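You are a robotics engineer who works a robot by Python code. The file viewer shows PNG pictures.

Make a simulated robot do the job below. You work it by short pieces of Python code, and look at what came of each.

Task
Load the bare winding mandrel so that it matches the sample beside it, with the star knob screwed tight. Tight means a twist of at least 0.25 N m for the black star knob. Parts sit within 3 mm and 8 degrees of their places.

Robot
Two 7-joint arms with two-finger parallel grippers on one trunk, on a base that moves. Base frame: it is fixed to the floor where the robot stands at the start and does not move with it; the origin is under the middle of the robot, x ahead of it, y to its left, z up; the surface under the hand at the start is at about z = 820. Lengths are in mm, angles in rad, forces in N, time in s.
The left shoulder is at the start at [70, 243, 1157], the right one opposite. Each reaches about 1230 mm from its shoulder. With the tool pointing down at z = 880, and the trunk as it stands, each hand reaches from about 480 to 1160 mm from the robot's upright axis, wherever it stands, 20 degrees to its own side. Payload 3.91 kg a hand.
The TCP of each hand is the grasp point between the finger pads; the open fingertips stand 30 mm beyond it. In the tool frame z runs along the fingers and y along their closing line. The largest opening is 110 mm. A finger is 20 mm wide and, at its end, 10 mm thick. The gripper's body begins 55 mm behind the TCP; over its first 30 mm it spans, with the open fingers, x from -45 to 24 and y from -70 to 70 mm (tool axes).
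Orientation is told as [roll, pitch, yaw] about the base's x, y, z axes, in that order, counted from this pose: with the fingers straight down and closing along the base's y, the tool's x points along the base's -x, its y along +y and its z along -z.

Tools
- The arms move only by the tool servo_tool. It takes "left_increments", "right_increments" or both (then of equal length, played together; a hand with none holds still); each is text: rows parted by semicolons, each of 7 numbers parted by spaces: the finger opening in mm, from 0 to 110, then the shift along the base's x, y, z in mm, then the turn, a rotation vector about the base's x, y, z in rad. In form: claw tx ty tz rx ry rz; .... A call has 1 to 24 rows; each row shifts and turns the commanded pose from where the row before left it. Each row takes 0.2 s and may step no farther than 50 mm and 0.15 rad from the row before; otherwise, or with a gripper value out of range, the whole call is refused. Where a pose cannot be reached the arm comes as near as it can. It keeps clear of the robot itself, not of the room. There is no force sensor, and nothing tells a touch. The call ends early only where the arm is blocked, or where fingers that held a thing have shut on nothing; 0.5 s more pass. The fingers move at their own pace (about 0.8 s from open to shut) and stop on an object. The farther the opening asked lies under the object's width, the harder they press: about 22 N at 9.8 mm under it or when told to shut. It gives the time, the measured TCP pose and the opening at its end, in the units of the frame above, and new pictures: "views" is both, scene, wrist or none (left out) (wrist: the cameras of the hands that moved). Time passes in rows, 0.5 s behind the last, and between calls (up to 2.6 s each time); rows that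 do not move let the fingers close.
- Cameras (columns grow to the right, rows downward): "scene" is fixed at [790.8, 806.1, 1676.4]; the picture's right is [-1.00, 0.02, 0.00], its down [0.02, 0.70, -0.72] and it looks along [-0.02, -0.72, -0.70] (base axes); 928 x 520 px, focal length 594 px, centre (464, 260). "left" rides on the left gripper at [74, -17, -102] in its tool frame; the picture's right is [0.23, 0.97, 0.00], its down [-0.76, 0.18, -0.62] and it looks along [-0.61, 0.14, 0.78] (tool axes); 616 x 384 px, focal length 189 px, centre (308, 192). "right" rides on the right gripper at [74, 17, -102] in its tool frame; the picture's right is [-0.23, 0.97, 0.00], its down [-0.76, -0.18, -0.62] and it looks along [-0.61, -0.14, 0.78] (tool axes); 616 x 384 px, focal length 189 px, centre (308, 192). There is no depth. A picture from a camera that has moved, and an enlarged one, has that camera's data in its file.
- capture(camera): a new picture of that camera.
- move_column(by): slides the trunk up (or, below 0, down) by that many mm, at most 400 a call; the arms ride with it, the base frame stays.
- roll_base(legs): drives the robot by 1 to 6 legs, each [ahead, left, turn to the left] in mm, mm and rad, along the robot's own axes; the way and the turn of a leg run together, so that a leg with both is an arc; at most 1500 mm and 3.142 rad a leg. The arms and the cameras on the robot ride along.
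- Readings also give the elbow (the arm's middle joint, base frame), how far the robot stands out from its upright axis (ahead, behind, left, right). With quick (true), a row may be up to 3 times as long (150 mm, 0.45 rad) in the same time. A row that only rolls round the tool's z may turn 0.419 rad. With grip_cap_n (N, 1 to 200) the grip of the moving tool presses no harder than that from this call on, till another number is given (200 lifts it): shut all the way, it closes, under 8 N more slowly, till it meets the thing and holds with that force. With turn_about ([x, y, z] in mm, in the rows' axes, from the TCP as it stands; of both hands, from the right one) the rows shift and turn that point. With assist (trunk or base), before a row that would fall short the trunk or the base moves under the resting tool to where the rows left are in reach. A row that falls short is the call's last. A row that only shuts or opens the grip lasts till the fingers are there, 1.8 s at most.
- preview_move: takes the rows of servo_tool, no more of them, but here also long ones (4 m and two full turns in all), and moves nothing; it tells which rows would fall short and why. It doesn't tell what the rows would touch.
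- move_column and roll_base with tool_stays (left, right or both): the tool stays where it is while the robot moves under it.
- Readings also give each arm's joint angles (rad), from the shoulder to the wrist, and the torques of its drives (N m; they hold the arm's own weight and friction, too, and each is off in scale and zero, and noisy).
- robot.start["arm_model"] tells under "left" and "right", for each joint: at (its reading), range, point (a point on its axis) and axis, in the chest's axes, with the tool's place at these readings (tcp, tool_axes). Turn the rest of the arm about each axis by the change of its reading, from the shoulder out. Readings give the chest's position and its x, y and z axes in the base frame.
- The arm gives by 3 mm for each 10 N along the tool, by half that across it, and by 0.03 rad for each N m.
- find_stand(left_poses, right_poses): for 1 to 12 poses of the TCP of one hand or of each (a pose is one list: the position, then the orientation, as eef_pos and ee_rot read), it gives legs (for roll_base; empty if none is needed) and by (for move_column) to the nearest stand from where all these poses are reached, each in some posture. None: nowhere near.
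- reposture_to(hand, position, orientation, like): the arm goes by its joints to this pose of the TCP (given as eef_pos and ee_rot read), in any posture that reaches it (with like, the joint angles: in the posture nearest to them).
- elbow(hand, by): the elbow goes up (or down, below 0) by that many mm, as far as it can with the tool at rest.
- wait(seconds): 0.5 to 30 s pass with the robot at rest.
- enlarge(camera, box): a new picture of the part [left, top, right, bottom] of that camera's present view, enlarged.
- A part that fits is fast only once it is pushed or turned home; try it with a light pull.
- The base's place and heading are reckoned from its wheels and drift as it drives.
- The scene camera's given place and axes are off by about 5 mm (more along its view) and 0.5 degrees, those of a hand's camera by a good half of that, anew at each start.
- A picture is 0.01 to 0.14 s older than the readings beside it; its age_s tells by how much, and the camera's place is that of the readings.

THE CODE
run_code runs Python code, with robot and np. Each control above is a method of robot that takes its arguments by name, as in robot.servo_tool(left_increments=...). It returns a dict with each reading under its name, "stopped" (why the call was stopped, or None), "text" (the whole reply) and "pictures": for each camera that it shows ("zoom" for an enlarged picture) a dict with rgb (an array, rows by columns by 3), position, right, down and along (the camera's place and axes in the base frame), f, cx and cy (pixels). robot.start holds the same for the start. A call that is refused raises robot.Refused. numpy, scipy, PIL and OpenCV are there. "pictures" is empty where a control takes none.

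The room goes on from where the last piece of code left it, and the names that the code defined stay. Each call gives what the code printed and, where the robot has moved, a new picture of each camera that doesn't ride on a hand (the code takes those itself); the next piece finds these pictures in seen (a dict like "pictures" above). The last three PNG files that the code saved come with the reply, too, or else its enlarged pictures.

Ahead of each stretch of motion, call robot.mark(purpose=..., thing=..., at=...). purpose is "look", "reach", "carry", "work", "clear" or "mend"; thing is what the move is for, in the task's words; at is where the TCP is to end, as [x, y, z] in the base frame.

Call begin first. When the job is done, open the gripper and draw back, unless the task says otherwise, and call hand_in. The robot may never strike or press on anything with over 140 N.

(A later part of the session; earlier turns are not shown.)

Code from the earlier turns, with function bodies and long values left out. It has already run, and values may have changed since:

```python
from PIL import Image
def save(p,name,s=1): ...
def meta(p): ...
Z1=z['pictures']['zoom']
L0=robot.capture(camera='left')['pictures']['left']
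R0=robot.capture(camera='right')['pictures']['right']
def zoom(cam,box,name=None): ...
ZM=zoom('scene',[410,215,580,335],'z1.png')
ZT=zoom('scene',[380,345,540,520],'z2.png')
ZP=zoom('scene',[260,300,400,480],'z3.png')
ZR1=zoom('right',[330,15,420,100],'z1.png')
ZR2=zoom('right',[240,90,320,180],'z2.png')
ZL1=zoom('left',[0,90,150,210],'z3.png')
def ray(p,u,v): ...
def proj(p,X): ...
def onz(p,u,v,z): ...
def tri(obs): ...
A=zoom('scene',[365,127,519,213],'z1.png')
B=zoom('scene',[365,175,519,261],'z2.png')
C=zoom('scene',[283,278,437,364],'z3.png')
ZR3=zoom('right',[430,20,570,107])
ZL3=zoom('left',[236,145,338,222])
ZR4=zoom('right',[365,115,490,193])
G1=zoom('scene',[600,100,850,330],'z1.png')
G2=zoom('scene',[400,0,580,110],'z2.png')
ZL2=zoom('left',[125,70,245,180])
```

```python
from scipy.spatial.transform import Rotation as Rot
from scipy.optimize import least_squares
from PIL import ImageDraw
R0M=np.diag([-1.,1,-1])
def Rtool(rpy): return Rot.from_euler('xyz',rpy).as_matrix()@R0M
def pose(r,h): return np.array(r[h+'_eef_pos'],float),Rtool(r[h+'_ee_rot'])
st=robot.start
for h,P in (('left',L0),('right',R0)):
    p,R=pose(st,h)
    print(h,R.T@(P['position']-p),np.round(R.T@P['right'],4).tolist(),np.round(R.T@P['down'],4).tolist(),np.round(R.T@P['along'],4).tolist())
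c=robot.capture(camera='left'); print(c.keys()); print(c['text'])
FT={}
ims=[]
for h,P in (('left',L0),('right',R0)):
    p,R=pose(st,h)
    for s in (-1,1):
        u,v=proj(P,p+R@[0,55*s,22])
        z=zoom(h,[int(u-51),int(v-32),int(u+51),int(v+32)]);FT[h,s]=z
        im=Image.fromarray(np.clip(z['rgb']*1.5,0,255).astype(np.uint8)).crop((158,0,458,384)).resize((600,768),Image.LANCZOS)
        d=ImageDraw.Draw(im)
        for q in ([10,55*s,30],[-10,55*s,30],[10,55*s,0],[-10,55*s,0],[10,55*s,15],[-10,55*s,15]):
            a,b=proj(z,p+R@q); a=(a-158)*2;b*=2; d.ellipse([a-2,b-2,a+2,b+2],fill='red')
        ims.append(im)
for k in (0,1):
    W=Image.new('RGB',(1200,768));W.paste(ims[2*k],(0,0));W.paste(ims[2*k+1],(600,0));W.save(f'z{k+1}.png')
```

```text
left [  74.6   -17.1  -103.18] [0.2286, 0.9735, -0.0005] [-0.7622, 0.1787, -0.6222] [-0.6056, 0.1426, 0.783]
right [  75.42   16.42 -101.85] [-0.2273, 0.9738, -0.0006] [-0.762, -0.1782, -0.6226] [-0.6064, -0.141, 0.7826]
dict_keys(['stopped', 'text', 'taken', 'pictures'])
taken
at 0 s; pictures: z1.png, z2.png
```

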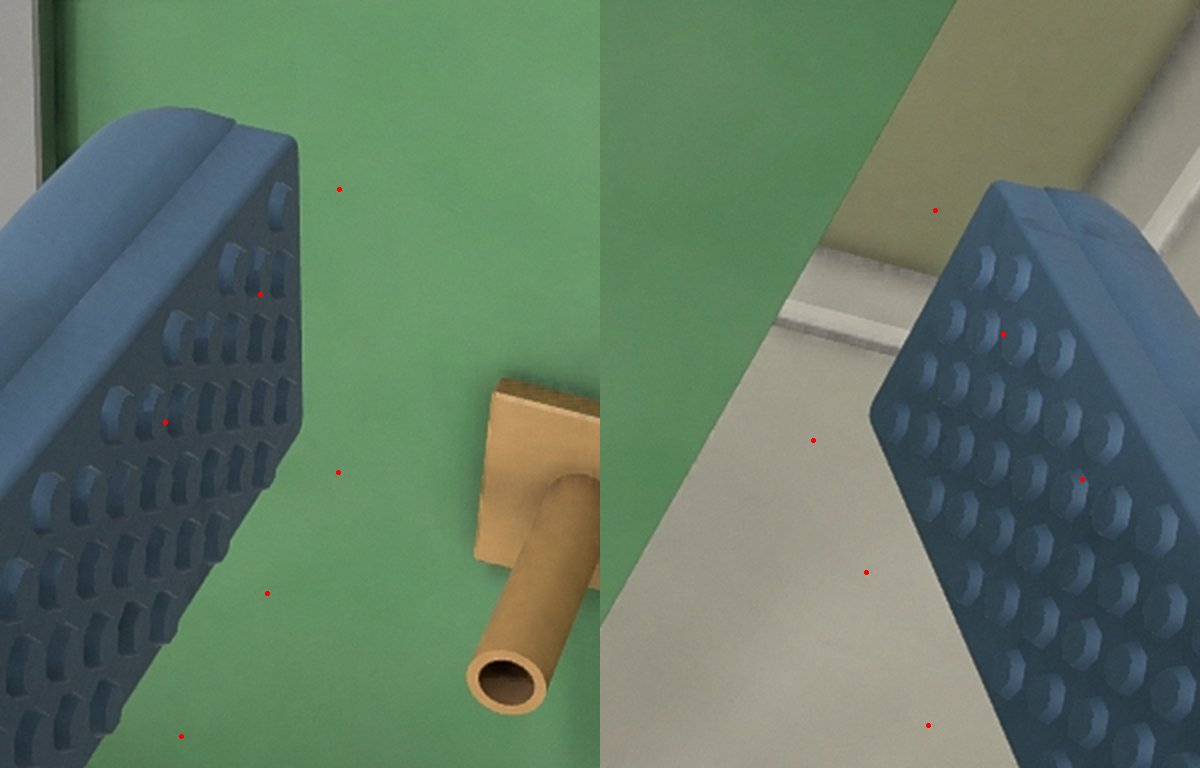

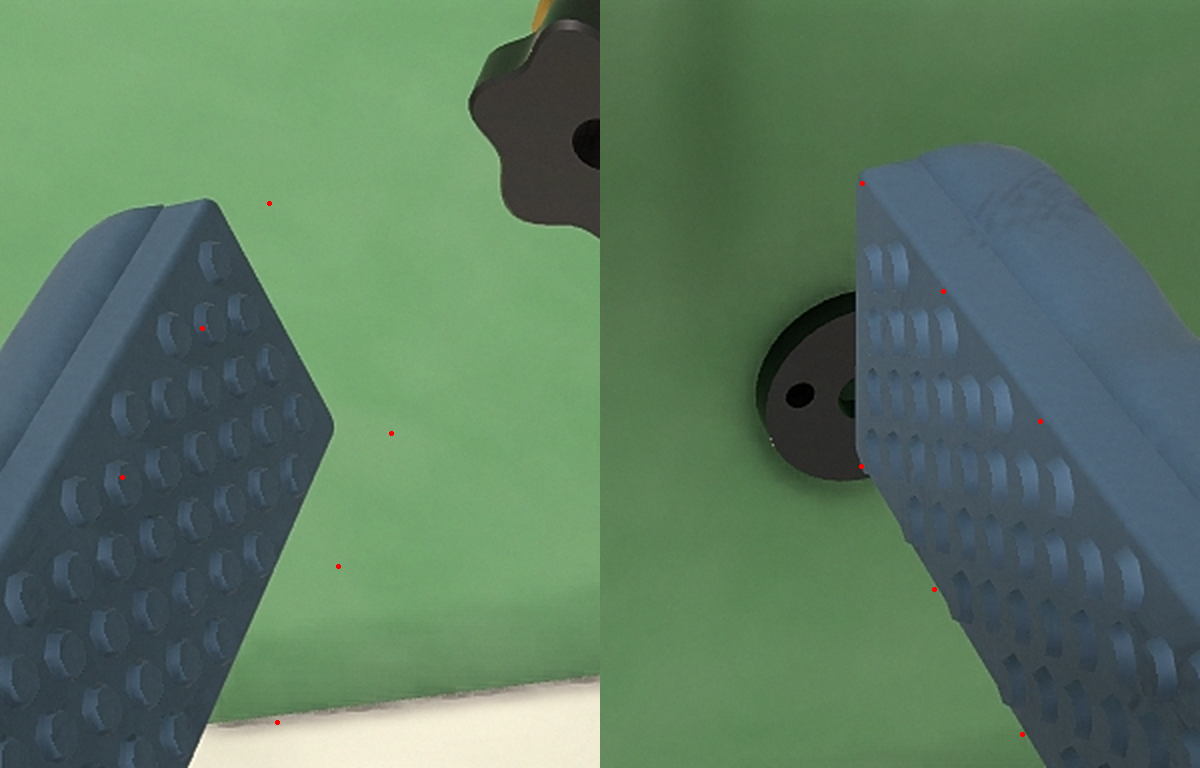

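```python
# nominal camera mount in tool frame
MOUNT={'left':(np.array([74.4,-17,-102.4]),np.array([[0.228,0.9737,0],[-0.7621,0.1785,-0.6224],[-0.606,0.1419,0.7827]]).T),
       'right':(np.array([74.4,17,-102.4]),np.array([[-0.228,0.9737,0],[-0.7621,-0.1785,-0.6224],[-0.606,-0.1419,0.7827]]).T)}
def orth(M):
    U,_,V=np.linalg.svd(M);return U@V
MOUNT={k:(v[0],orth(v[1])) for k,v in MOUNT.items()}
def camR(p): return orth(np.stack([p['right'],p['down'],p['along']],1))
def toolof(p,h):
    R=camR(p)@MOUNT[h][1].T
    return p['position']-R@MOUNT[h][0],R
def corr(p,e):
    Rc=camR(p);q=dict(p);q['position']=p['position']+Rc@e[:3]
    Rn=Rc@Rot.from_rotvec(e[3:]).as_matrix()
    q['right'],q['down'],q['along']=Rn.T
    return q
OBS=[]
def ob(n,cam,p,u,v,s=1,sig=1.0): OBS.append((n,cam,meta(p),u/s,v/s,sig))
for n,p,u,v in [('tip',B,774,286),('s1',ZM,558.5,298.5),('s2',ZM,567.3,474.5),('s3',ZM,325.5,470.3),('s4',ZM,332,295.5),('knob',B,170,320.5),('sknob',A,454.3,87),('spin',B,471.3,277),
    ('t1',B,622,219.5),('t2',B,614.7,407.5),('t3',B,323,403.5),('t4',B,345.5,217),('brown',ZT,465.7,43),('white',ZT,462.3,151),('grey',ZT,458.6,271.5),('short',ZT,454.8,407.7),
    ('brass',ZP,450.2,316),('blue',ZP,354.2,456.3),('dh1',C,476.5,213),('dh2',C,442.3,291.5),('disc',C,459.6,252),('pin2',ZM,447,366.5)]: ob(n,'scene',p,u,v)
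for n,p,u,v in [('tip',ZR1,851,518),('s1',ZR1,318,202.5),('s2',ZR1,774,104.5),('s3',ZR1,732.5,615.5),('s4',ZR1,340,688),('knob',ZR2,762,590.5),('sknob',ZR2,514.7,623),('spin',ZR2,671,306),
    ('t1',ZR2,420,139.5),('t2',ZR2,756.5,77.5),('t3',ZR2,819.5,410.5),('brown',ZR3,396.5,490.7),('white',ZR3,656.7,432.7),('grey',ZR3,902,373.7),('short',ZR3,1115.5,314.5),
    ('brass',ZR4,806,388.3),('blue',ZR4,1059.6,445.3),('dh1',ZR4,96,403),('pin1',ZR1,498.5,443.5)]: ob(n,'right',p,u,v,2,0.6)
for n,p,u,v in [('tip',ZL1,872,507),('s1',ZL2,479,245),('s2',ZL2,778,327.5),('knob',ZL1,806,550),('sknob',ZL1,116,626),('spin',ZL1,686,371),('t2',ZL1,795,253.5),('t3',ZL1,860,456.5),
    ('brown',ZL3,259.3,327.3),('white',ZL3,483,357.7),('grey',ZL3,692.7,379.5),('short',ZL3,886.7,388.3),('brass',ZL3,375.3,700.5),('pin1',ZL2,561.5,435.5),('pin2',ZL2,653.5,458)]: ob(n,'left',p,u,v,2,0.6)
FOBS=[('left',-1,1,297,138),('left',-1,-1,303,425),('left',1,1,395,179),('left',1,-1,267,413),('right',-1,1,212,197),('right',-1,-1,336,428),('right',1,1,258,170),('right',1,-1,255,455)]
TOBS=[(meta(G2),toolof(R0,'right'),[0,62,29],440,None,1.5),(meta(G1),toolof(L0,'left'),[0,63.5,28.5],414,484,6)]
CAMS=['scene','left','right']
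def bundle(verbose=True):
    global E,PT,FP
    names=sorted({o[0] for o in OBS})
    X0=[]
    for n in names:
        oo=[(o[2],o[3],o[4]) for o in OBS if o[0]==n]
        X0.append(tri(oo)[0] if len({tuple(o[0]['position']) for o in oo})>1 else onz(*oo[0],830))
    def unpack(x):
        return {c:x[6*i:6*i+6]*[1,1,1,.001,.001,.001] for i,c in enumerate(CAMS)},x[18:21],{n:x[21+3*i:24+3*i] for i,n in enumerate(names)}
    def res(x,lab=False):
        E,fp,P=unpack(x);r=[];L=[]
        def add(l,v):
            v=np.atleast_1d(v);r.extend(v);L.extend([l]*len(v))
        for n,c,p,u,v,s in OBS: add((n,c),(proj(corr(p,E[c]),P[n])-[u,v])/s)
        for h,s,sx,u,v in FOBS:
            p=meta(FT[h,s]);t,R=toolof(p,h)
            add(('fin',h,s,sx),(proj(corr(p,E[h]),t+R@[sx*(10+fp[0]),s*(55.5+fp[1]),30+fp[2]])-[u/2+158,v/2])/1.2)
        for p,(t,R),q,u,v,s in TOBS:
            d=proj(corr(p,E['scene']),t+R@q);add('tobs',(d[0]-u)/s)
            if v is not None: add('tobsv',(d[1]-v)/s)
        add('fp',fp/[.3,.4,.5])
        add('ps',E['scene']/[4,4,7,.007,.007,.007])
        for h in CAMS[1:]: add('p'+h,E[h]/[2.5,2.5,4,.004,.004,.004])
        zs=[P[k][2] for k in ['s1','s2','s3','s4','t1','t2','t3','t4']]
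        add('plane',(np.array(zs)-np.mean(zs))/.1)
        add('vert',(np.mean([P['s%d'%i] for i in (1,2,3,4)],0)-P['tip'])[:2]/.2)
        add('vert2',(np.mean([P['t%d'%i] for i in (1,2,3,4)],0)-P['sknob'])[:2]/.2)
        add('disc',[(P['dh1'][2]-P['disc'][2])/.05,(P['dh2'][2]-P['disc'][2])/.05,(P['pin1'][2]-P['pin2'][2])/.1])
        return (np.array(r),L) if lab else np.array(r)
    s=least_squares(res,np.r_[np.zeros(21),np.ravel(X0)],loss='soft_l1',f_scale=2)
    E,FP,PT=unpack(s.x)
    cov=np.sqrt(np.diag(np.linalg.inv(s.jac.T@s.jac)))
    r,L=res(s.x,True)
    print('rms',np.sqrt(np.mean(r**2)),[(L[i],round(r[i],1)) for i in np.argsort(-abs(r))[:6]])
    for i,c in enumerate(CAMS): print(c,s.x[6*i:6*i+6],cov[6*i:6*i+6])
    print('fp',FP)
    if verbose:
        for i,n in enumerate(names): print(n,PT[n],cov[21+3*i:24+3*i])
bundle()
```

```text
rms 0.39407023426727944 [('ps', np.float64(1.6)), ('pright', np.float64(1.6)), ('pleft', np.float64(1.3)), (('fin', 'left', -1, -1), np.float64(1.3)), ('pleft', np.float64(-1.3)), ('ps', np.float64(1.2))]
scene [ 1.53  4.66  0.8   0.33 -1.09 11.51] [1.2  1.42 1.5  1.28 1.17 1.04]
left [-0.02  1.43  5.28 -3.22 -5.12  1.38] [0.16 0.37 0.86 1.14 0.85 0.72]
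right [ 1.31  0.27  2.54  6.38  1.93 -3.1 ] [0.22 0.35 0.87 0.99 1.21 0.79]
fp [-0.27  0.34 -0.14]
blue [1044.09  365.07  832.1 ] [1.02 0.64 1.46]
brass [1004.58  283.87  834.17] [0.93 0.51 1.4 ]
brown [784.11 249.71 910.39] [0.59 0.35 1.14]
dh1 [964.57  78.27 830.32] [0.8  0.51 1.33]
dh2 [972.04 109.31 830.32] [0.84 0.69 1.33]
disc [968.27  93.87 830.32] [0.84 0.7  1.33]
grey [791.22 369.37 887.52] [0.67 0.45 1.22]
knob [ 917.74 -148.2   841.64] [0.79 0.74 1.46]
pin1 [722.09  47.26 858.68] [0.54 0.36 1.25]
pin2 [723.97  78.95 858.67] [0.6  0.54 1.26]
s1 [669.21  15.02 830.66] [0.5  0.36 1.26]
s2 [675.17 116.83 830.66] [0.51 0.34 1.26]
s3 [776.94 110.77 830.66] [0.58 0.38 1.26]
s4 [770.94   9.06 830.66] [0.57 0.4  1.26]
short [794.75 429.24 868.61] [0.72 0.52 1.29]
sknob [ 809.84 -162.46 1044.87] [0.56 0.49 1.07]
spin [ 810.88 -146.58  859.69] [0.64 0.66 1.41]
t1 [ 755.85 -210.42  830.67] [0.6  0.66 1.27]
t2 [ 761.94 -108.57  830.65] [0.57 0.5  1.26]
t3 [ 863.54 -114.66  830.66] [0.67 0.54 1.26]
t4 [ 857.79 -216.3   830.66] [0.73 0.77 1.26]
tip [ 722.98   62.87 1031.18] [0.45 0.25 0.98]
white [787.69 309.51 900.54] [0.62 0.39 1.17]
at 0 s; pictures: none, as the robot has not moved
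```

```python
from scipy.ndimage import map_coordinates, gaussian_filter
def cc(p,c): return corr(p,E[c])
def circ(c,r,a=None,Rm=None):
    if a is None: a=np.linspace(0,2*np.pi,90)
    q=np.stack([r*np.cos(a),r*np.sin(a),0*a],1)
    if Rm is not None: q=q@Rm.T
    return np.array(c,float)+q
def overlay(p,circles=(),pts=(),name='z1.png',s=2,gain=1.0,crop=None,gamma=1.0):
    im=Image.fromarray(np.clip(255*(p['rgb']/255.)**gamma*gain,0,255).astype(np.uint8));im=im.resize((int(im.width*s),int(im.height*s)),Image.LANCZOS)
    d=ImageDraw.Draw(im)
    for c in circles:
        for a,b in proj(p,circ(c[0],c[1],np.linspace(0,2*np.pi,49),c[2] if len(c)>2 else None))*s: d.rectangle([a-1,b-1,a,b],fill=(255,0,0))
    for q in pts:
        a,b=proj(p,q)*s; d.ellipse([a-2,b-2,a+2,b+2],fill=(0,255,255))
    if crop: im=im.crop([int(k*s) for k in crop])
    if name: im.save(name)
    return im
def zat(p,xy,r,u,v):
    # height at which the ray meets the near side of a vertical cylinder
    o,d=ray(p,u,v);oc=o[:2]-xy;a=d[:2]@d[:2];b=oc@d[:2];t=(-b-np.sqrt(max(b*b-a*(oc@oc-r*r),0)))/a
    return o[2]+t*d[2]
def width(p,X,u1,u2): return (u2-u1)*((np.array(X)-p['position'])@p['along'])/p['f']
Ac,Bc,Cc,ZTc,ZMc,ZPc=[cc(x,'scene') for x in (A,B,C,ZT,ZM,ZP)]
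sx=PT['sknob'][:2];mx=PT['tip'][:2]
print('knob',width(Ac,[*sx,1040],392,518),'flange',width(Ac,[*sx,1012],408.5,507.5),'boss',width(Ac,[*sx,1018],423,492),'grey',width(Ac,[*sx,970],435.5,489.5),'blue',width(Ac,[*sx,945],420.5,509.5),'disc',width(Bc,[*sx,860],406,542),'hub',width(Bc,[*sx,850],399,552))
print('shaft',width(Bc,[*mx,1005],751,792.5),'thread',width(Bc,[*mx,1028],759.5,788))
print('disc top',zat(Bc,sx,9,473,261),'hub top',zat(Bc,sx,27.5,475,317),'blue bot',zat(Bc,sx,15,466,89),'blue top',zat(Bc,sx,9,464,50),'flange bot',zat(Ac,sx,16,458,208),'boss top',zat(Ac,sx,11,457,164),'star bot',zat(Ac,sx,17.5,455,150))
print('shoulder',zat(Bc,mx,4,773,326),'hub top',zat(ZMc,mx,27.5,446,398))
for n,u,v in [('brown',467,141),('white',464,238),('grey',460,344),('short',456,460)]:
    zb=zat(ZTc,PT[n][:2],9,u,v);print(n,zb,PT[n][2]-zb)
overlay(Bc,[([*sx,860.3],24),([*sx,850.3],27.5),([*sx,860.3],9),([*sx,940.3],15),([*sx,952.3],15),([*mx,1031.2],4),([*mx,1020],6),(PT['knob'],4),(PT['knob'],20)],name='z1.png',s=1.5,gain=1.5)
overlay(Cc,[(PT['disc'],24),(PT['disc'],6.25),(PT['dh1'],3.5),(PT['dh2'],3.5),(PT['disc']-[0,0,10],24)],name='z2.png',s=4,gain=2.5,crop=[350,170,570,350])
ZTip=zoom('scene',[473,217,513,241],'z3.png')
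```

```text
knob 40.04194416443854 flange 32.002048782488856 boss 22.223731046441614 grey 17.897907610670426 blue 29.93226321390408 disc 47.993310433275994 hub 54.2908138744539
shaft 11.61469432737898 thread 7.848538285134879
disc top 860.8730826734735 hub top 850.9505044214062 blue bot 940.9765222107453 blue top 952.6384476927132 flange bot 1009.9838995037999 boss top 1023.3598711051175 star bot 1033.0201728921973
shoulder 1020.3690579186144 hub top 851.2484463660821
brown 831.9113610978536 78.47996696713585
white 831.516872372629 69.02525775305912
grey 831.4727138910362 56.043496105339614
short 832.1976475668424 36.41563149298781
at 0 s; pictures: z1.png, z2.png, z3.png
```

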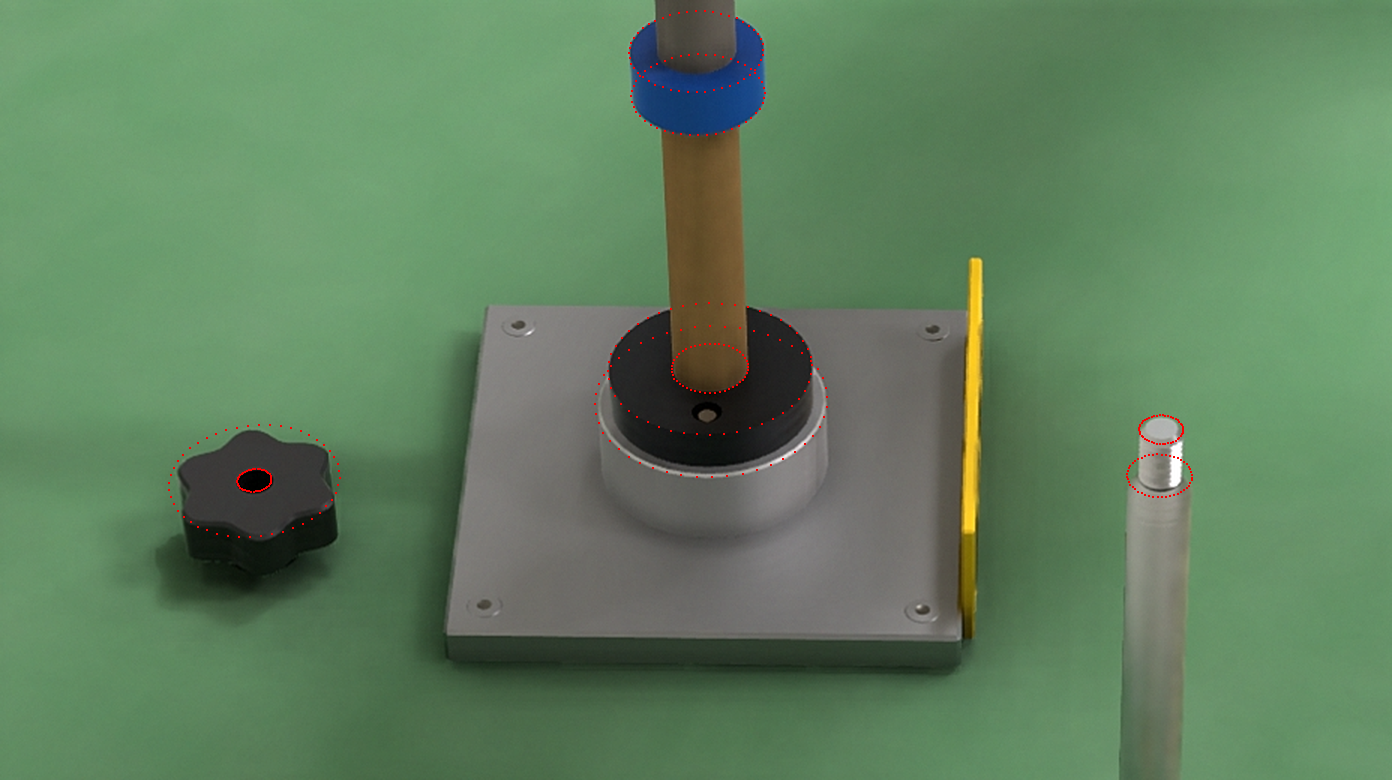

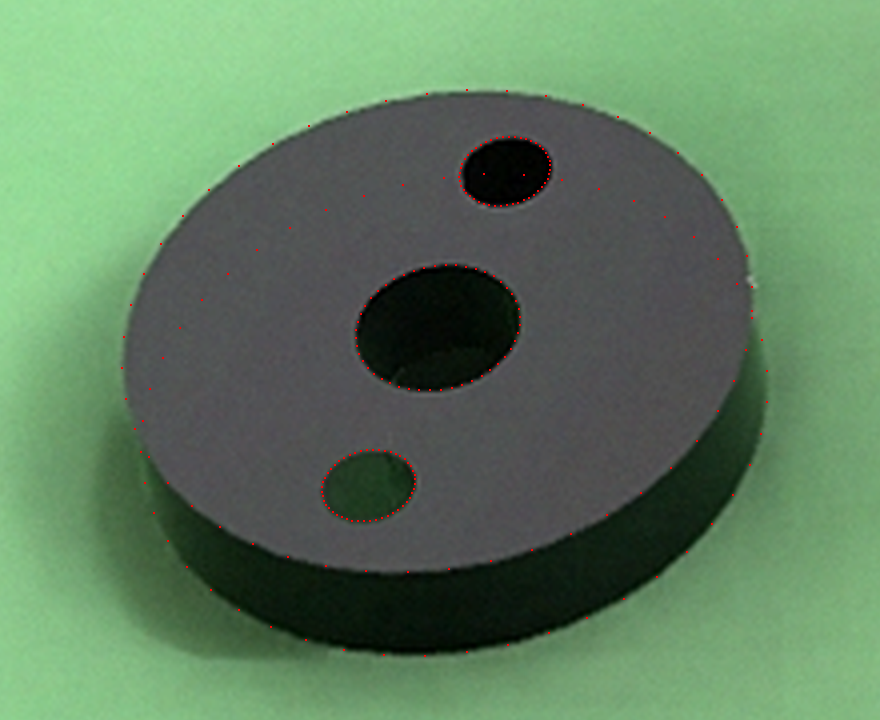

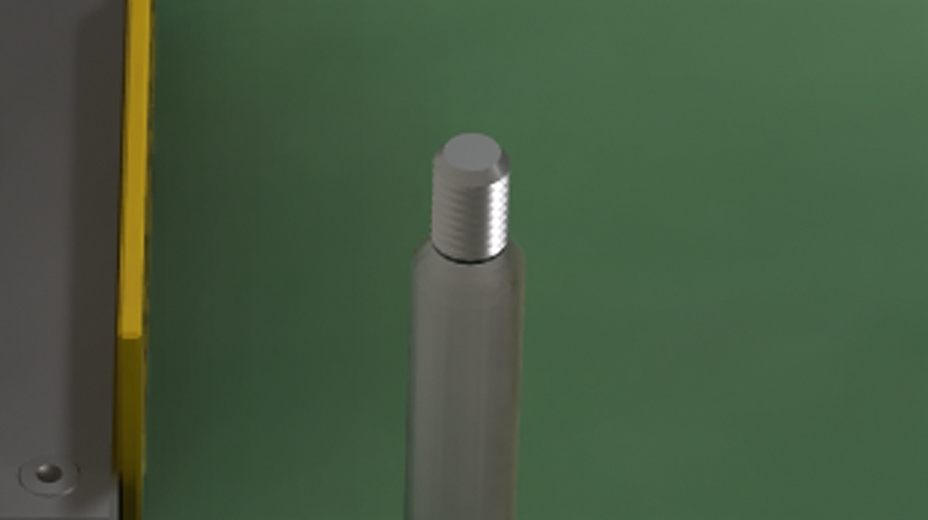

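```python
from scipy.spatial.transform import Slerp
def Rg(yaw,tilt): return Rot.from_euler('z',yaw,degrees=True).as_matrix()@Rot.from_euler('y',-tilt,degrees=True).as_matrix()@R0M
CMD={h:[*pose(st,h),110.] for h in ('left','right')}
LAST=st
print(toolof(L0,'left'),pose(st,'left')[0],toolof(R0,'right'),pose(st,'right')[0])
def blend(P,rad):
    P=[np.array(p,float) for p in P];out=[P[0]]
    if np.isscalar(rad): rad=[rad]*len(P)
    for i in range(1,len(P)-1):
        a,b=P[i-1]-P[i],P[i+1]-P[i];la,lb=np.linalg.norm(a),np.linalg.norm(b)
        s=P[i]+a/la*min(rad[i-1],la*.5);e=P[i]+b/lb*min(rad[i-1],lb*.5)
        for t in np.linspace(0,1,21): out.append((1-t)**2*s+2*t*(1-t)*P[i]+t*t*e)
    out.append(P[-1]);return np.array(out)
def plan(h,way,R1=None,g1=None,rad=50,vmax=42,rspan=(0,1),gspan=(0,.7),nmin=3,start=None,wmax=.14):
    p0,Ra,g0=start or CMD[h]
    R1=Ra if R1 is None else R1;g1=g0 if g1 is None else g1
    Q=blend([p0]+list(way),rad);s=np.r_[0,np.cumsum(np.linalg.norm(np.diff(Q,axis=0),axis=1))];s/=s[-1]
    sl=Slerp([0,1],Rot.from_matrix([Ra,R1]))
    tt=np.linspace(0,1,401);v=np.sin(np.pi/2*np.clip(np.minimum(tt,1-tt)/.3,0,1));F=np.r_[0,np.cumsum((v[1:]+v[:-1])/2)];F/=F[-1]
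    for n in range(nmin,120):
        u=np.interp(np.linspace(0,1,n+1),tt,F)
        P=np.stack([np.interp(u,s,Q[:,k]) for k in range(3)],1)
        Rs=sl(np.clip((u-rspan[0])/(rspan[1]-rspan[0]),0,1))
        if np.linalg.norm(np.diff(P,axis=0),axis=1).max()<=vmax and (Rs[1:]*Rs[:-1].inv()).magnitude().max()<=wmax: break
    G=g0+(g1-g0)*np.clip((u-gspan[0])/(gspan[1]-gspan[0]),0,1)
    return [[P[i],Rs[i].as_matrix(),G[i]] for i in range(1,n+1)]
def rows(h,T,start=None):
    p,R,_=start or CMD[h];out=[]
    for q,S,g in T:
        out.append('%.1f %.3f %.3f %.3f %.5f %.5f %.5f'%(g,*(q-p),*Rot.from_matrix(S@R.T).as_rotvec()));p,R=q,S
    return '; '.join(out)
LOG=[]
def report(h,r):
    p,R=pose(r,h)
    print('t',r['clock'],'stop',r['stopped'],'pos',p,'err',p-CMD[h][0],'rot err mrad',1000*Rot.from_matrix(R@CMD[h][1].T).as_rotvec(),'gap',r[h+'_finger_gap'])
    print('   q',r[h+'_joint angles'],'tau',r[h+'_joint torques'],'elbow',r[h+'_elbow'],'chest',r['chest position'])
def go(h,T,quiet=False):
    global LAST
    for i in range(0,len(T),24):
        part=T[i:i+24]
        r=robot.servo_tool(**{h+'_increments':rows(h,part)})
        CMD[h]=[np.array(part[-1][0]),np.array(part[-1][1]),part[-1][2]];LAST=r;LOG.append((h,CMD[h],r))
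        if not quiet or r['stopped']: report(h,r)
        if r['stopped']: print(r['text']);break
    return r
CORNER=np.array([9.7,0,29.9])
Rd=Rg(-30,45)
pd=np.array([*PT['disc'][:2],821.8])-Rd@CORNER
T=plan('left',[pd+[-45,40,150],pd+[0,0,35]],Rd,72,rad=90,rspan=(0,.85))
print(len(T),pd)
pv=robot.preview_move(left_increments=rows('left',T+[[pd,Rd,72]]));print(pv['text'])
Rm=Rg(-19.85,45);pm=np.array([*mx,852])-Rm@CORNER
pv=robot.preview_move(left_increments=rows('left',T[3::4]+[[pd,Rd,72],[pd+[0,0,150],Rd,72],[pm+[0,0,210],Rm,72],[pm,Rm,72]]));print(pv['text'])
```

```text
(array([ 537.25,  352.28, 1234.26]), array([[-1., -0., -0.],
       [-0.,  1., -0.],
       [ 0., -0., -1.]])) [ 537.5  352.3 1233.5] (array([ 735.93,  -73.27, 1239.57]), array([[-1.,  0.,  0.],
       [ 0.,  1., -0.],
       [-0., -0., -1.]])) [ 736.9  -72.8 1240.1]
19 [955.9  101.01 849.8 ]
left hand would fall short: row 16, 17, 18, 19, 20 (row 16: joint 1, 2 at its end (1 is at the shoulder); short by 30.0 mm and 0.0 rad; another posture of the arm reaches the last pose; with assist the robot looks for a place from which the rows are in reach)
left hand would fall short: row 4, 5, 6, 8 (row 4: joint 1, 2 at its end (1 is at the shoulder); short by 29.0 mm and 0.035 rad; another posture of the arm reaches the last pose; with assist the robot looks for a place from which the rows are in reach)
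at 0 s; pictures: scene
```

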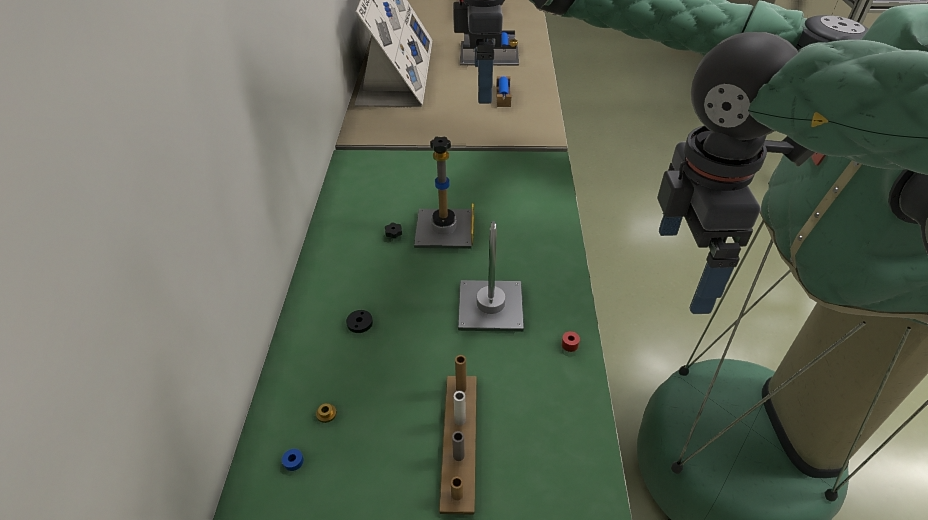

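```python
AM=robot.start['arm_model']
def fk(h,q,r=None,pts=False):
    r=r or LAST;m=AM[h];R=np.eye(3);t=np.zeros(3);J=[]
    for i in range(7):
        a=np.array(m['axis'][i]);a=a/np.linalg.norm(a);p=np.array(m['point'][i])
        J.append(R@p+t)
        Ri=Rot.from_rotvec(a*(q[i]-m['at'][i])).as_matrix()
        t=t+R@(p-Ri@p);R=R@Ri
    C_=orth(np.array(r['chest axes']).T);c=np.array(r['chest position'])
    P=c+C_@(R@m['tcp']+t);Rt=C_@R@orth(np.array(m['tool_axes']).T)
    return (P,Rt,c+np.array(J)@C_.T) if pts else (P,Rt)
for h in CAMS[1:]:
    P,Rt,J=fk(h,st[h+'_joint angles'],pts=True);print(P,st[h+'_eef_pos'],J[3],st[h+'_elbow']);print(np.round(Rt,4).tolist())
def ik(h,p,R,q0,w=0.01,elb=None):
    lo,hi=np.array(AM[h]['range']).T
    def f(q):
        P,Rt,J=fk(h,q,pts=True)
        return np.r_[(P-p)/100,Rot.from_matrix(Rt@R.T).as_rotvec()*3,w*(q-q0),0 if elb is None else (J[3][2]-elb)/1000]
    s=least_squares(f,np.clip(q0,lo+1e-3,hi-1e-3),bounds=(lo,hi));return s.x,np.linalg.norm(s.fun[:6])
rng=np.random.default_rng(0)
lo,hi=np.array(AM['left']['range']).T
for nm,p,R in (('disc',pd,Rd),('hub',pm,Rm),('top',pm+[0,0,260],Rm)):
    for ez in (1150,1250,1320):
        sol=[]
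        for k in range(10):
            q,e=ik('left',p,R,rng.uniform(lo,hi),1e-4,ez)
            if e<1e-2 and abs(fk('left',q,pts=True)[2][3][2]-ez)<3 and not any(np.abs(q-s).max()<.1 for s in sol): sol.append(q)
        for q in sol: print(nm,q,fk('left',q,pts=True)[2][3])
```

```text
[ 526.95  349.44 1238.75] [537.5, 352.3, 1233.5] [ 140.62  662.69 1492.04] [137.4, 661.2, 1494.3]
[[-1.0, 0.0006, 0.0068], [0.0006, 1.0, 0.0016], [-0.0068, 0.0016, -1.0]]
[ 726.43  -75.68 1245.29] [736.9, -72.8, 1240.1] [ 549.22 -489.65 1215.07] [549.6, -489.7, 1215.4]
[[-1.0, 0.0003, 0.0077], [0.0003, 1.0, 0.0009], [-0.0077, 0.0009, -1.0]]
disc [ 1.58  0.62 -1.92  1.56  1.02 -0.56  0.79] [ 531.8  526.4 1150. ]
disc [ 1.58  0.62 -1.92  1.56 -2.12  0.56 -2.35] [ 531.79  526.42 1150.  ]
disc [ 1.81  0.5  -2.29  1.56  0.98 -0.36  1.09] [ 549.56  477.65 1250.  ]
disc [ 1.81  0.5  -2.29  1.56 -2.16  0.36 -2.05] [ 549.56  477.66 1250.  ]
disc [ 1.95  0.35 -2.56  1.56 -2.47  0.2  -1.53] [ 558.86  411.01 1320.  ]
disc [ 1.95  0.35 -2.56  1.56  0.68 -0.2   1.61] [ 558.86  411.   1320.  ]
hub [ 1.58  0.75 -1.89  2.18  0.58 -1.06  1.43] [ 489.39  585.93 1150.  ]
hub [ 1.58  0.75 -1.89  2.18 -2.56  1.06 -1.71] [ 489.37  585.95 1150.  ]
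hub [ 1.83  0.66 -2.18  2.18 -2.58  0.94 -1.49] [ 507.76  548.47 1250.  ]
hub [ 1.83  0.66 -2.18  2.18  0.56 -0.94  1.65] [ 507.77  548.45 1250.  ]
hub [ 1.98  0.55 -2.37  2.18 -2.63  0.85 -1.3 ] [ 516.04  504.01 1320.  ]
hub [ 1.98  0.55 -2.37  2.18  0.51 -0.85  1.84] [ 516.05  503.99 1320.  ]
top [ 1.53  0.76 -1.27  2.19  1.02 -1.43  1.06] [ 487.17  588.61 1150.  ]
top [ 1.8   0.79 -1.58  2.19  1.08 -1.24  1.17] [ 467.09  599.64 1250.  ]
top [ 1.8   0.79 -1.58  2.19 -2.06  1.24 -1.97] [ 467.07  599.66 1250.  ]
top [-1.14  2.37  1.34  2.19 -2.02  1.11 -1.89] [ 449.6   593.59 1320.  ]
top [ 2.    0.77 -1.8   2.19  1.12 -1.11  1.25] [ 449.56  593.56 1320.  ]
top [ 2.    0.77 -1.8   2.19 -2.02  1.11 -1.9 ] [ 449.54  593.58 1320.  ]
at 0 s; pictures: none, as the robot has not moved
```

```python
q0=np.array(st['left_joint angles'])
for tgt in ([860,200,1130],[800,260,1150]):
  for ez in (1250,1350):
    q1,e=ik('left',np.array(tgt,float),Rd,np.array([1.8,.7,-1.6,1.9,1.2,-1,1.]),1e-4,ez);print(tgt,q1,e)
    for u in np.linspace(0,1,7):
        P,Rt,J=fk('left',q0+(q1-q0)*u,pts=True);print('   ',P,Rt[:,2],J[3])
for yaw in (-45,-60,-75):
    R_=Rg(yaw,45);p_=np.array([*PT['disc'][:2],821.8])-R_@CORNER
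    T_=plan('left',[p_+[-45,40,150],p_+[0,0,35]],R_,72,rad=90,rspan=(0,.85))
    print(yaw,robot.preview_move(left_increments=rows('left',T_+[[p_,R_,72]]))['text'])
```

```text
[860, 200, 1130] [ 1.85  0.91 -1.72  1.86  1.37 -0.88  0.55] 3.822702224827391e-09
    [ 526.95  349.44 1238.75] [ 0.01  0.   -1.  ] [ 140.62  662.69 1492.04]
    [ 544.34  476.6  1227.64] [ 0.22 -0.15 -0.96] [  56.72  731.97 1389.33]
    [ 579.03  540.74 1172.56] [ 0.38 -0.28 -0.88] [  46.18  772.95 1265.44]
    [ 649.08  522.95 1112.39] [ 0.46 -0.38 -0.8 ] [ 107.73  783.09 1164.  ]
    [ 736.36  434.02 1083.57] [ 0.5  -0.44 -0.74] [ 216.68  762.99 1120.62]
    [ 810.46  310.41 1093.63] [ 0.54 -0.44 -0.72] [ 333.76  716.   1151.59]
    [ 860.  200. 1130.] [ 0.61 -0.35 -0.71] [ 418.32  647.31 1250.  ]
[860, 200, 1130] [ 2.15  0.84 -2.12  1.86  1.49 -0.66  0.59] 6.119852357653397e-09
    [ 526.95  349.44 1238.75] [ 0.01  0.   -1.  ] [ 140.62  662.69 1492.04]
    [ 543.33  482.86 1220.32] [ 0.24 -0.19 -0.95] [  47.37  735.68 1380.59]
    [ 584.77  535.04 1154.14] [ 0.4  -0.36 -0.84] [  44.42  776.18 1247.73]
    [ 665.11  489.45 1092.72] [ 0.47 -0.48 -0.74] [ 124.63  781.68 1152.29]
    [ 751.74  375.68 1072.16] [ 0.48 -0.54 -0.69] [ 247.5   754.21 1136.54]
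    [ 814.65  256.89 1087.28] [ 0.51 -0.5  -0.7 ] [ 356.91  699.29 1210.31]
    [ 860.  200. 1130.] [ 0.61 -0.35 -0.71] [ 403.25  624.01 1350.  ]
[800, 260, 1150] [ 1.91  1.07 -1.74  1.98  1.43 -0.91  0.5 ] 4.341230998075545e-09
    [ 526.95  349.44 1238.75] [ 0.01  0.   -1.  ] [ 140.62  662.69 1492.04]
    [ 534.51  469.2  1231.45] [ 0.21 -0.13 -0.97] [  51.34  725.96 1401.23]
    [ 557.5   531.73 1185.69] [ 0.37 -0.25 -0.9 ] [  29.32  766.91 1287.55]
    [ 613.13  522.92 1134.47] [ 0.46 -0.35 -0.82] [  74.85  783.37 1190.74]
    [ 687.34  452.53 1109.34] [ 0.51 -0.41 -0.75] [ 167.04  775.56 1144.33]
    [ 753.82  351.16 1117.98] [ 0.55 -0.42 -0.72] [ 270.99  745.8  1165.31]
    [ 800.  260. 1150.] [ 0.61 -0.35 -0.71] [ 349.01  697.83 1250.  ]
[800, 260, 1150] [ 2.27  0.99 -2.2   1.98  1.54 -0.69  0.52] 7.2464453686709335e-09
    [ 526.95  349.44 1238.75] [ 0.01  0.   -1.  ] [ 140.62  662.69 1492.04]
    [ 532.48  478.   1224.36] [ 0.23 -0.17 -0.96] [  39.34  730.38 1391.02]
    [ 561.93  529.72 1166.37] [ 0.39 -0.33 -0.86] [  24.49  771.5  1265.55]
    [ 629.31  492.97 1112.72] [ 0.47 -0.46 -0.75] [  90.45  783.83 1172.78]
    [ 705.31  396.52 1095.92] [ 0.49 -0.52 -0.7 ] [ 198.85  768.94 1154.43]
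    [ 761.6   298.27 1111.09] [ 0.52 -0.49 -0.7 ] [ 295.37  731.28 1220.95]
    [ 800.  260. 1150.] [ 0.61 -0.35 -0.71] [ 331.21  676.48 1350.  ]
-45 left hand would fall short: row 16, 17, 18, 19, 20 (row 16: joint 1, 2 at its end (1 is at the shoulder); short by 24.0 mm and 0.0 rad; another posture of the arm reaches the last pose; with assist the robot looks for a place from which the rows are in reach)
-60 left hand would fall short: row 16, 17, 18, 19, 20 (row 16: joint 1, 2 at its end (1 is at the shoulder); short by 33.0 mm and 0.0 rad; another posture of the arm reaches the last pose; with assist the robot looks for a place from which the rows are in reach)
-75 left hand would fall short: row 15, 16, 17, 18, 19, 20 (row 15: joint 1, 2 at its end (1 is at the shoulder); short by 19.0 mm and 0.035 rad; another posture of the arm reaches the last pose; with assist the robot looks for a place from which the rows are in reach)
at 0 s; pictures: scene
```

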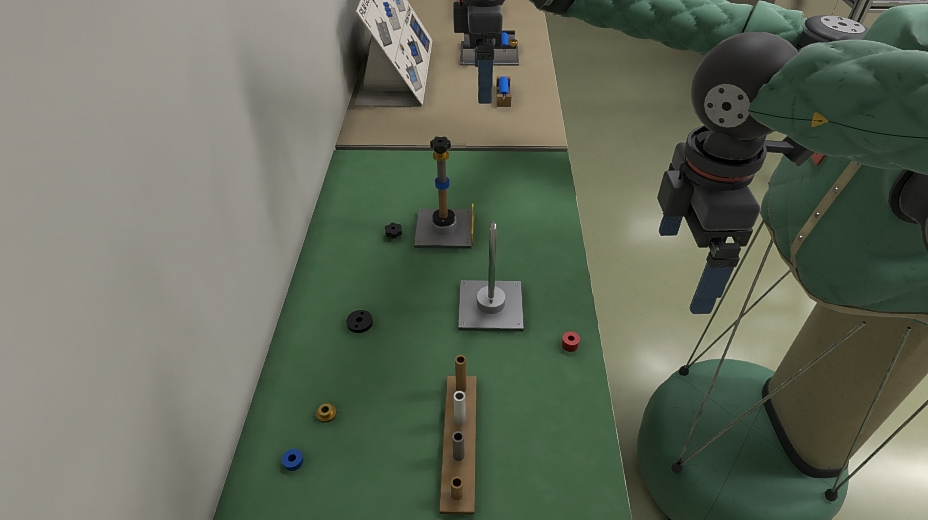

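```python
def rpy(R): return Rot.from_matrix(R@R0M.T).as_euler('xyz').tolist()
tgt=np.array([870,190,1110.])
q1,e=ik('left',tgt,Rd,np.array([1.8,.7,-1.6,1.9,1.2,-1,1.]),1e-4,1290);print(q1)
robot.mark(purpose='reach',thing='black drive disc',at=pd.tolist())
try:
    r=robot.reposture_to(hand='left',position=tgt.tolist(),orientation=rpy(Rd),like=q1.tolist())
    LAST=r;CMD['left']=[tgt,Rd,110.];print(r['text']);report('left',r);report('right',r)
    L1=robot.capture(camera='left')['pictures']['left'];save(L1,'z1.png',2);print(toolof(L1,'left')[0])
except robot.Refused as ex: print(ex)
```

```text
[ 1.96  0.86 -1.92  1.84  1.39 -0.76  0.59]
clock: 9.1
left_eef_pos: [869.2, 188.4, 1108.8]
left_ee_rot: [-0.007, -0.787, -0.514]
left_finger_gap: 109.8
left_joint angles: [1.988, 0.874, -1.929, 1.873, 1.381, -0.764, 0.623]
left_joint torques: [43.38, -7.19, 18.61, -5.59, -0.14, 0.73, 0.16]
left_elbow: [417.2, 635.1, 1297.3]
right_eef_pos: [736.8, -72.7, 1240.0]
right_ee_rot: [-0.003, 0.002, -0.001]
right_finger_gap: 109.9
right_joint angles: [1.669, 0.538, -1.157, 1.737, -1.407, 2.009, -1.89]
right_joint torques: [51.08, -6.43, 14.09, -0.03, 0.45, 0.23, -0.28]
right_elbow: [549.8, -491.2, 1220.8]
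trunk travel left (down, up): [-602.0, 338.0]
robot x, y, heading: [3.4, -2.1, -0.001]
stands out: [926.0, 270.0, 730.0, 581.0]
chest position: [12.4, 1.1, 1155.4]
chest axes: [[0.9999, 0.0, -0.0103], [0.0, 1.0, -0.0013], [0.0103, 0.0013, 0.9999]]
t 9.1 stop None pos [ 869.2  188.4 1108.8] err [-0.8 -1.6 -1.2] rot err mrad [-5.09  1.06  4.65] gap 109.8
   q [1.988, 0.874, -1.929, 1.873, 1.381, -0.764, 0.623] tau [43.38, -7.19, 18.61, -5.59, -0.14, 0.73, 0.16] elbow [417.2, 635.1, 1297.3] chest [12.4, 1.1, 1155.4]
t 9.1 stop None pos [ 736.8  -72.7 1240. ] err [-0.1  0.1 -0.1] rot err mrad [0. 2. 0.] gap 109.9
   q [1.669, 0.538, -1.157, 1.737, -1.407, 2.009, -1.89] tau [51.08, -6.43, 14.09, -0.03, 0.45, 0.23, -0.28] elbow [549.8, -491.2, 1220.8] chest [12.4, 1.1, 1155.4]
[ 869.29  189.23 1111.5 ]
at 9 s; pictures: scene, z1.png
```

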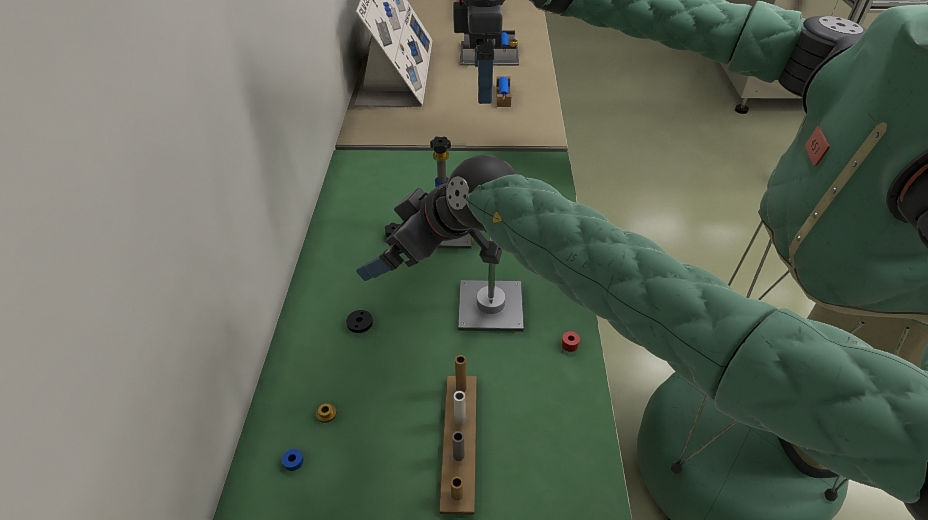

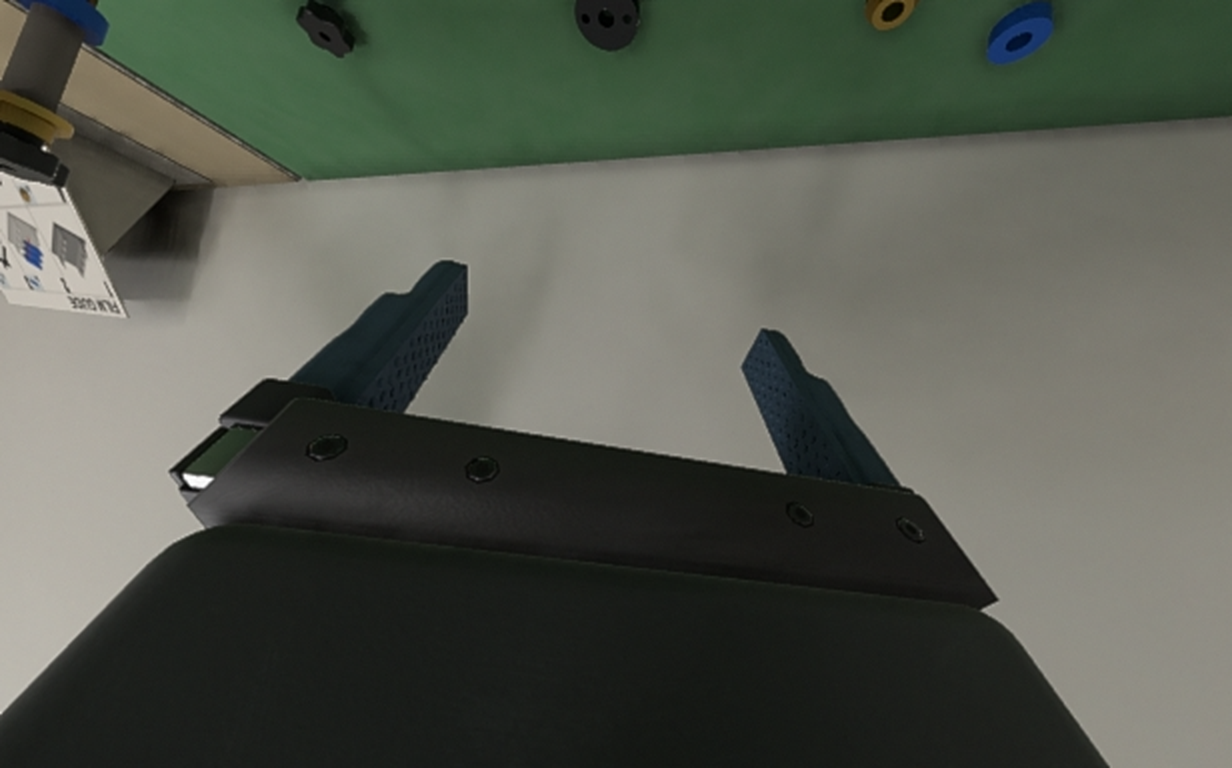

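```python
L1=robot.capture(camera='left')['pictures']['left'];t,R=toolof(L1,'left');print(t,1000*Rot.from_matrix(R@Rd.T).as_rotvec())
R1=robot.capture(camera='right')['pictures']['right'];print(toolof(R1,'right')[0],toolof(R0,'right')[0])
G3=zoom('scene',[340,185,530,291]);G3c=cc(G3,'scene')
cp=cc(L1,'left')['position']
overlay(G3c,pts=[cp,cp-[0,0,10],cp-[0,0,20],cp-[0,0,30],cp-[0,0,40]]+[t+R@[a,b,30] for a in (-9.7,9.7) for b in (56,65)],name='z1.png',s=1.5,gain=1.5)
La=zoom('left',[140,0,340,125]);save(La,'z2.png',2)
Lb=zoom('left',[420,0,540,75]);save(Lb,'z3.png',2)
for n in ('knob','disc','dh1','dh2'): print(n,2*proj(cc(La,'left'),PT[n]))
for n in ('brass','blue'): print(n,2*proj(cc(Lb,'left'),PT[n]))
```

```text
[ 869.29  189.23 1111.5 ] [-3.44 -1.13  4.13]
[ 735.85  -73.29 1239.63] [ 735.93  -73.27 1239.57]
knob [137.32 109.44]
disc [1003.53   50.55]
dh1 [939.86  50.39]
dh2 [1067.76   51.21]
brass [274.01  41.34]
blue [919.64 196.5 ]
at 9 s; pictures: z1.png, z2.png, z3.png
```

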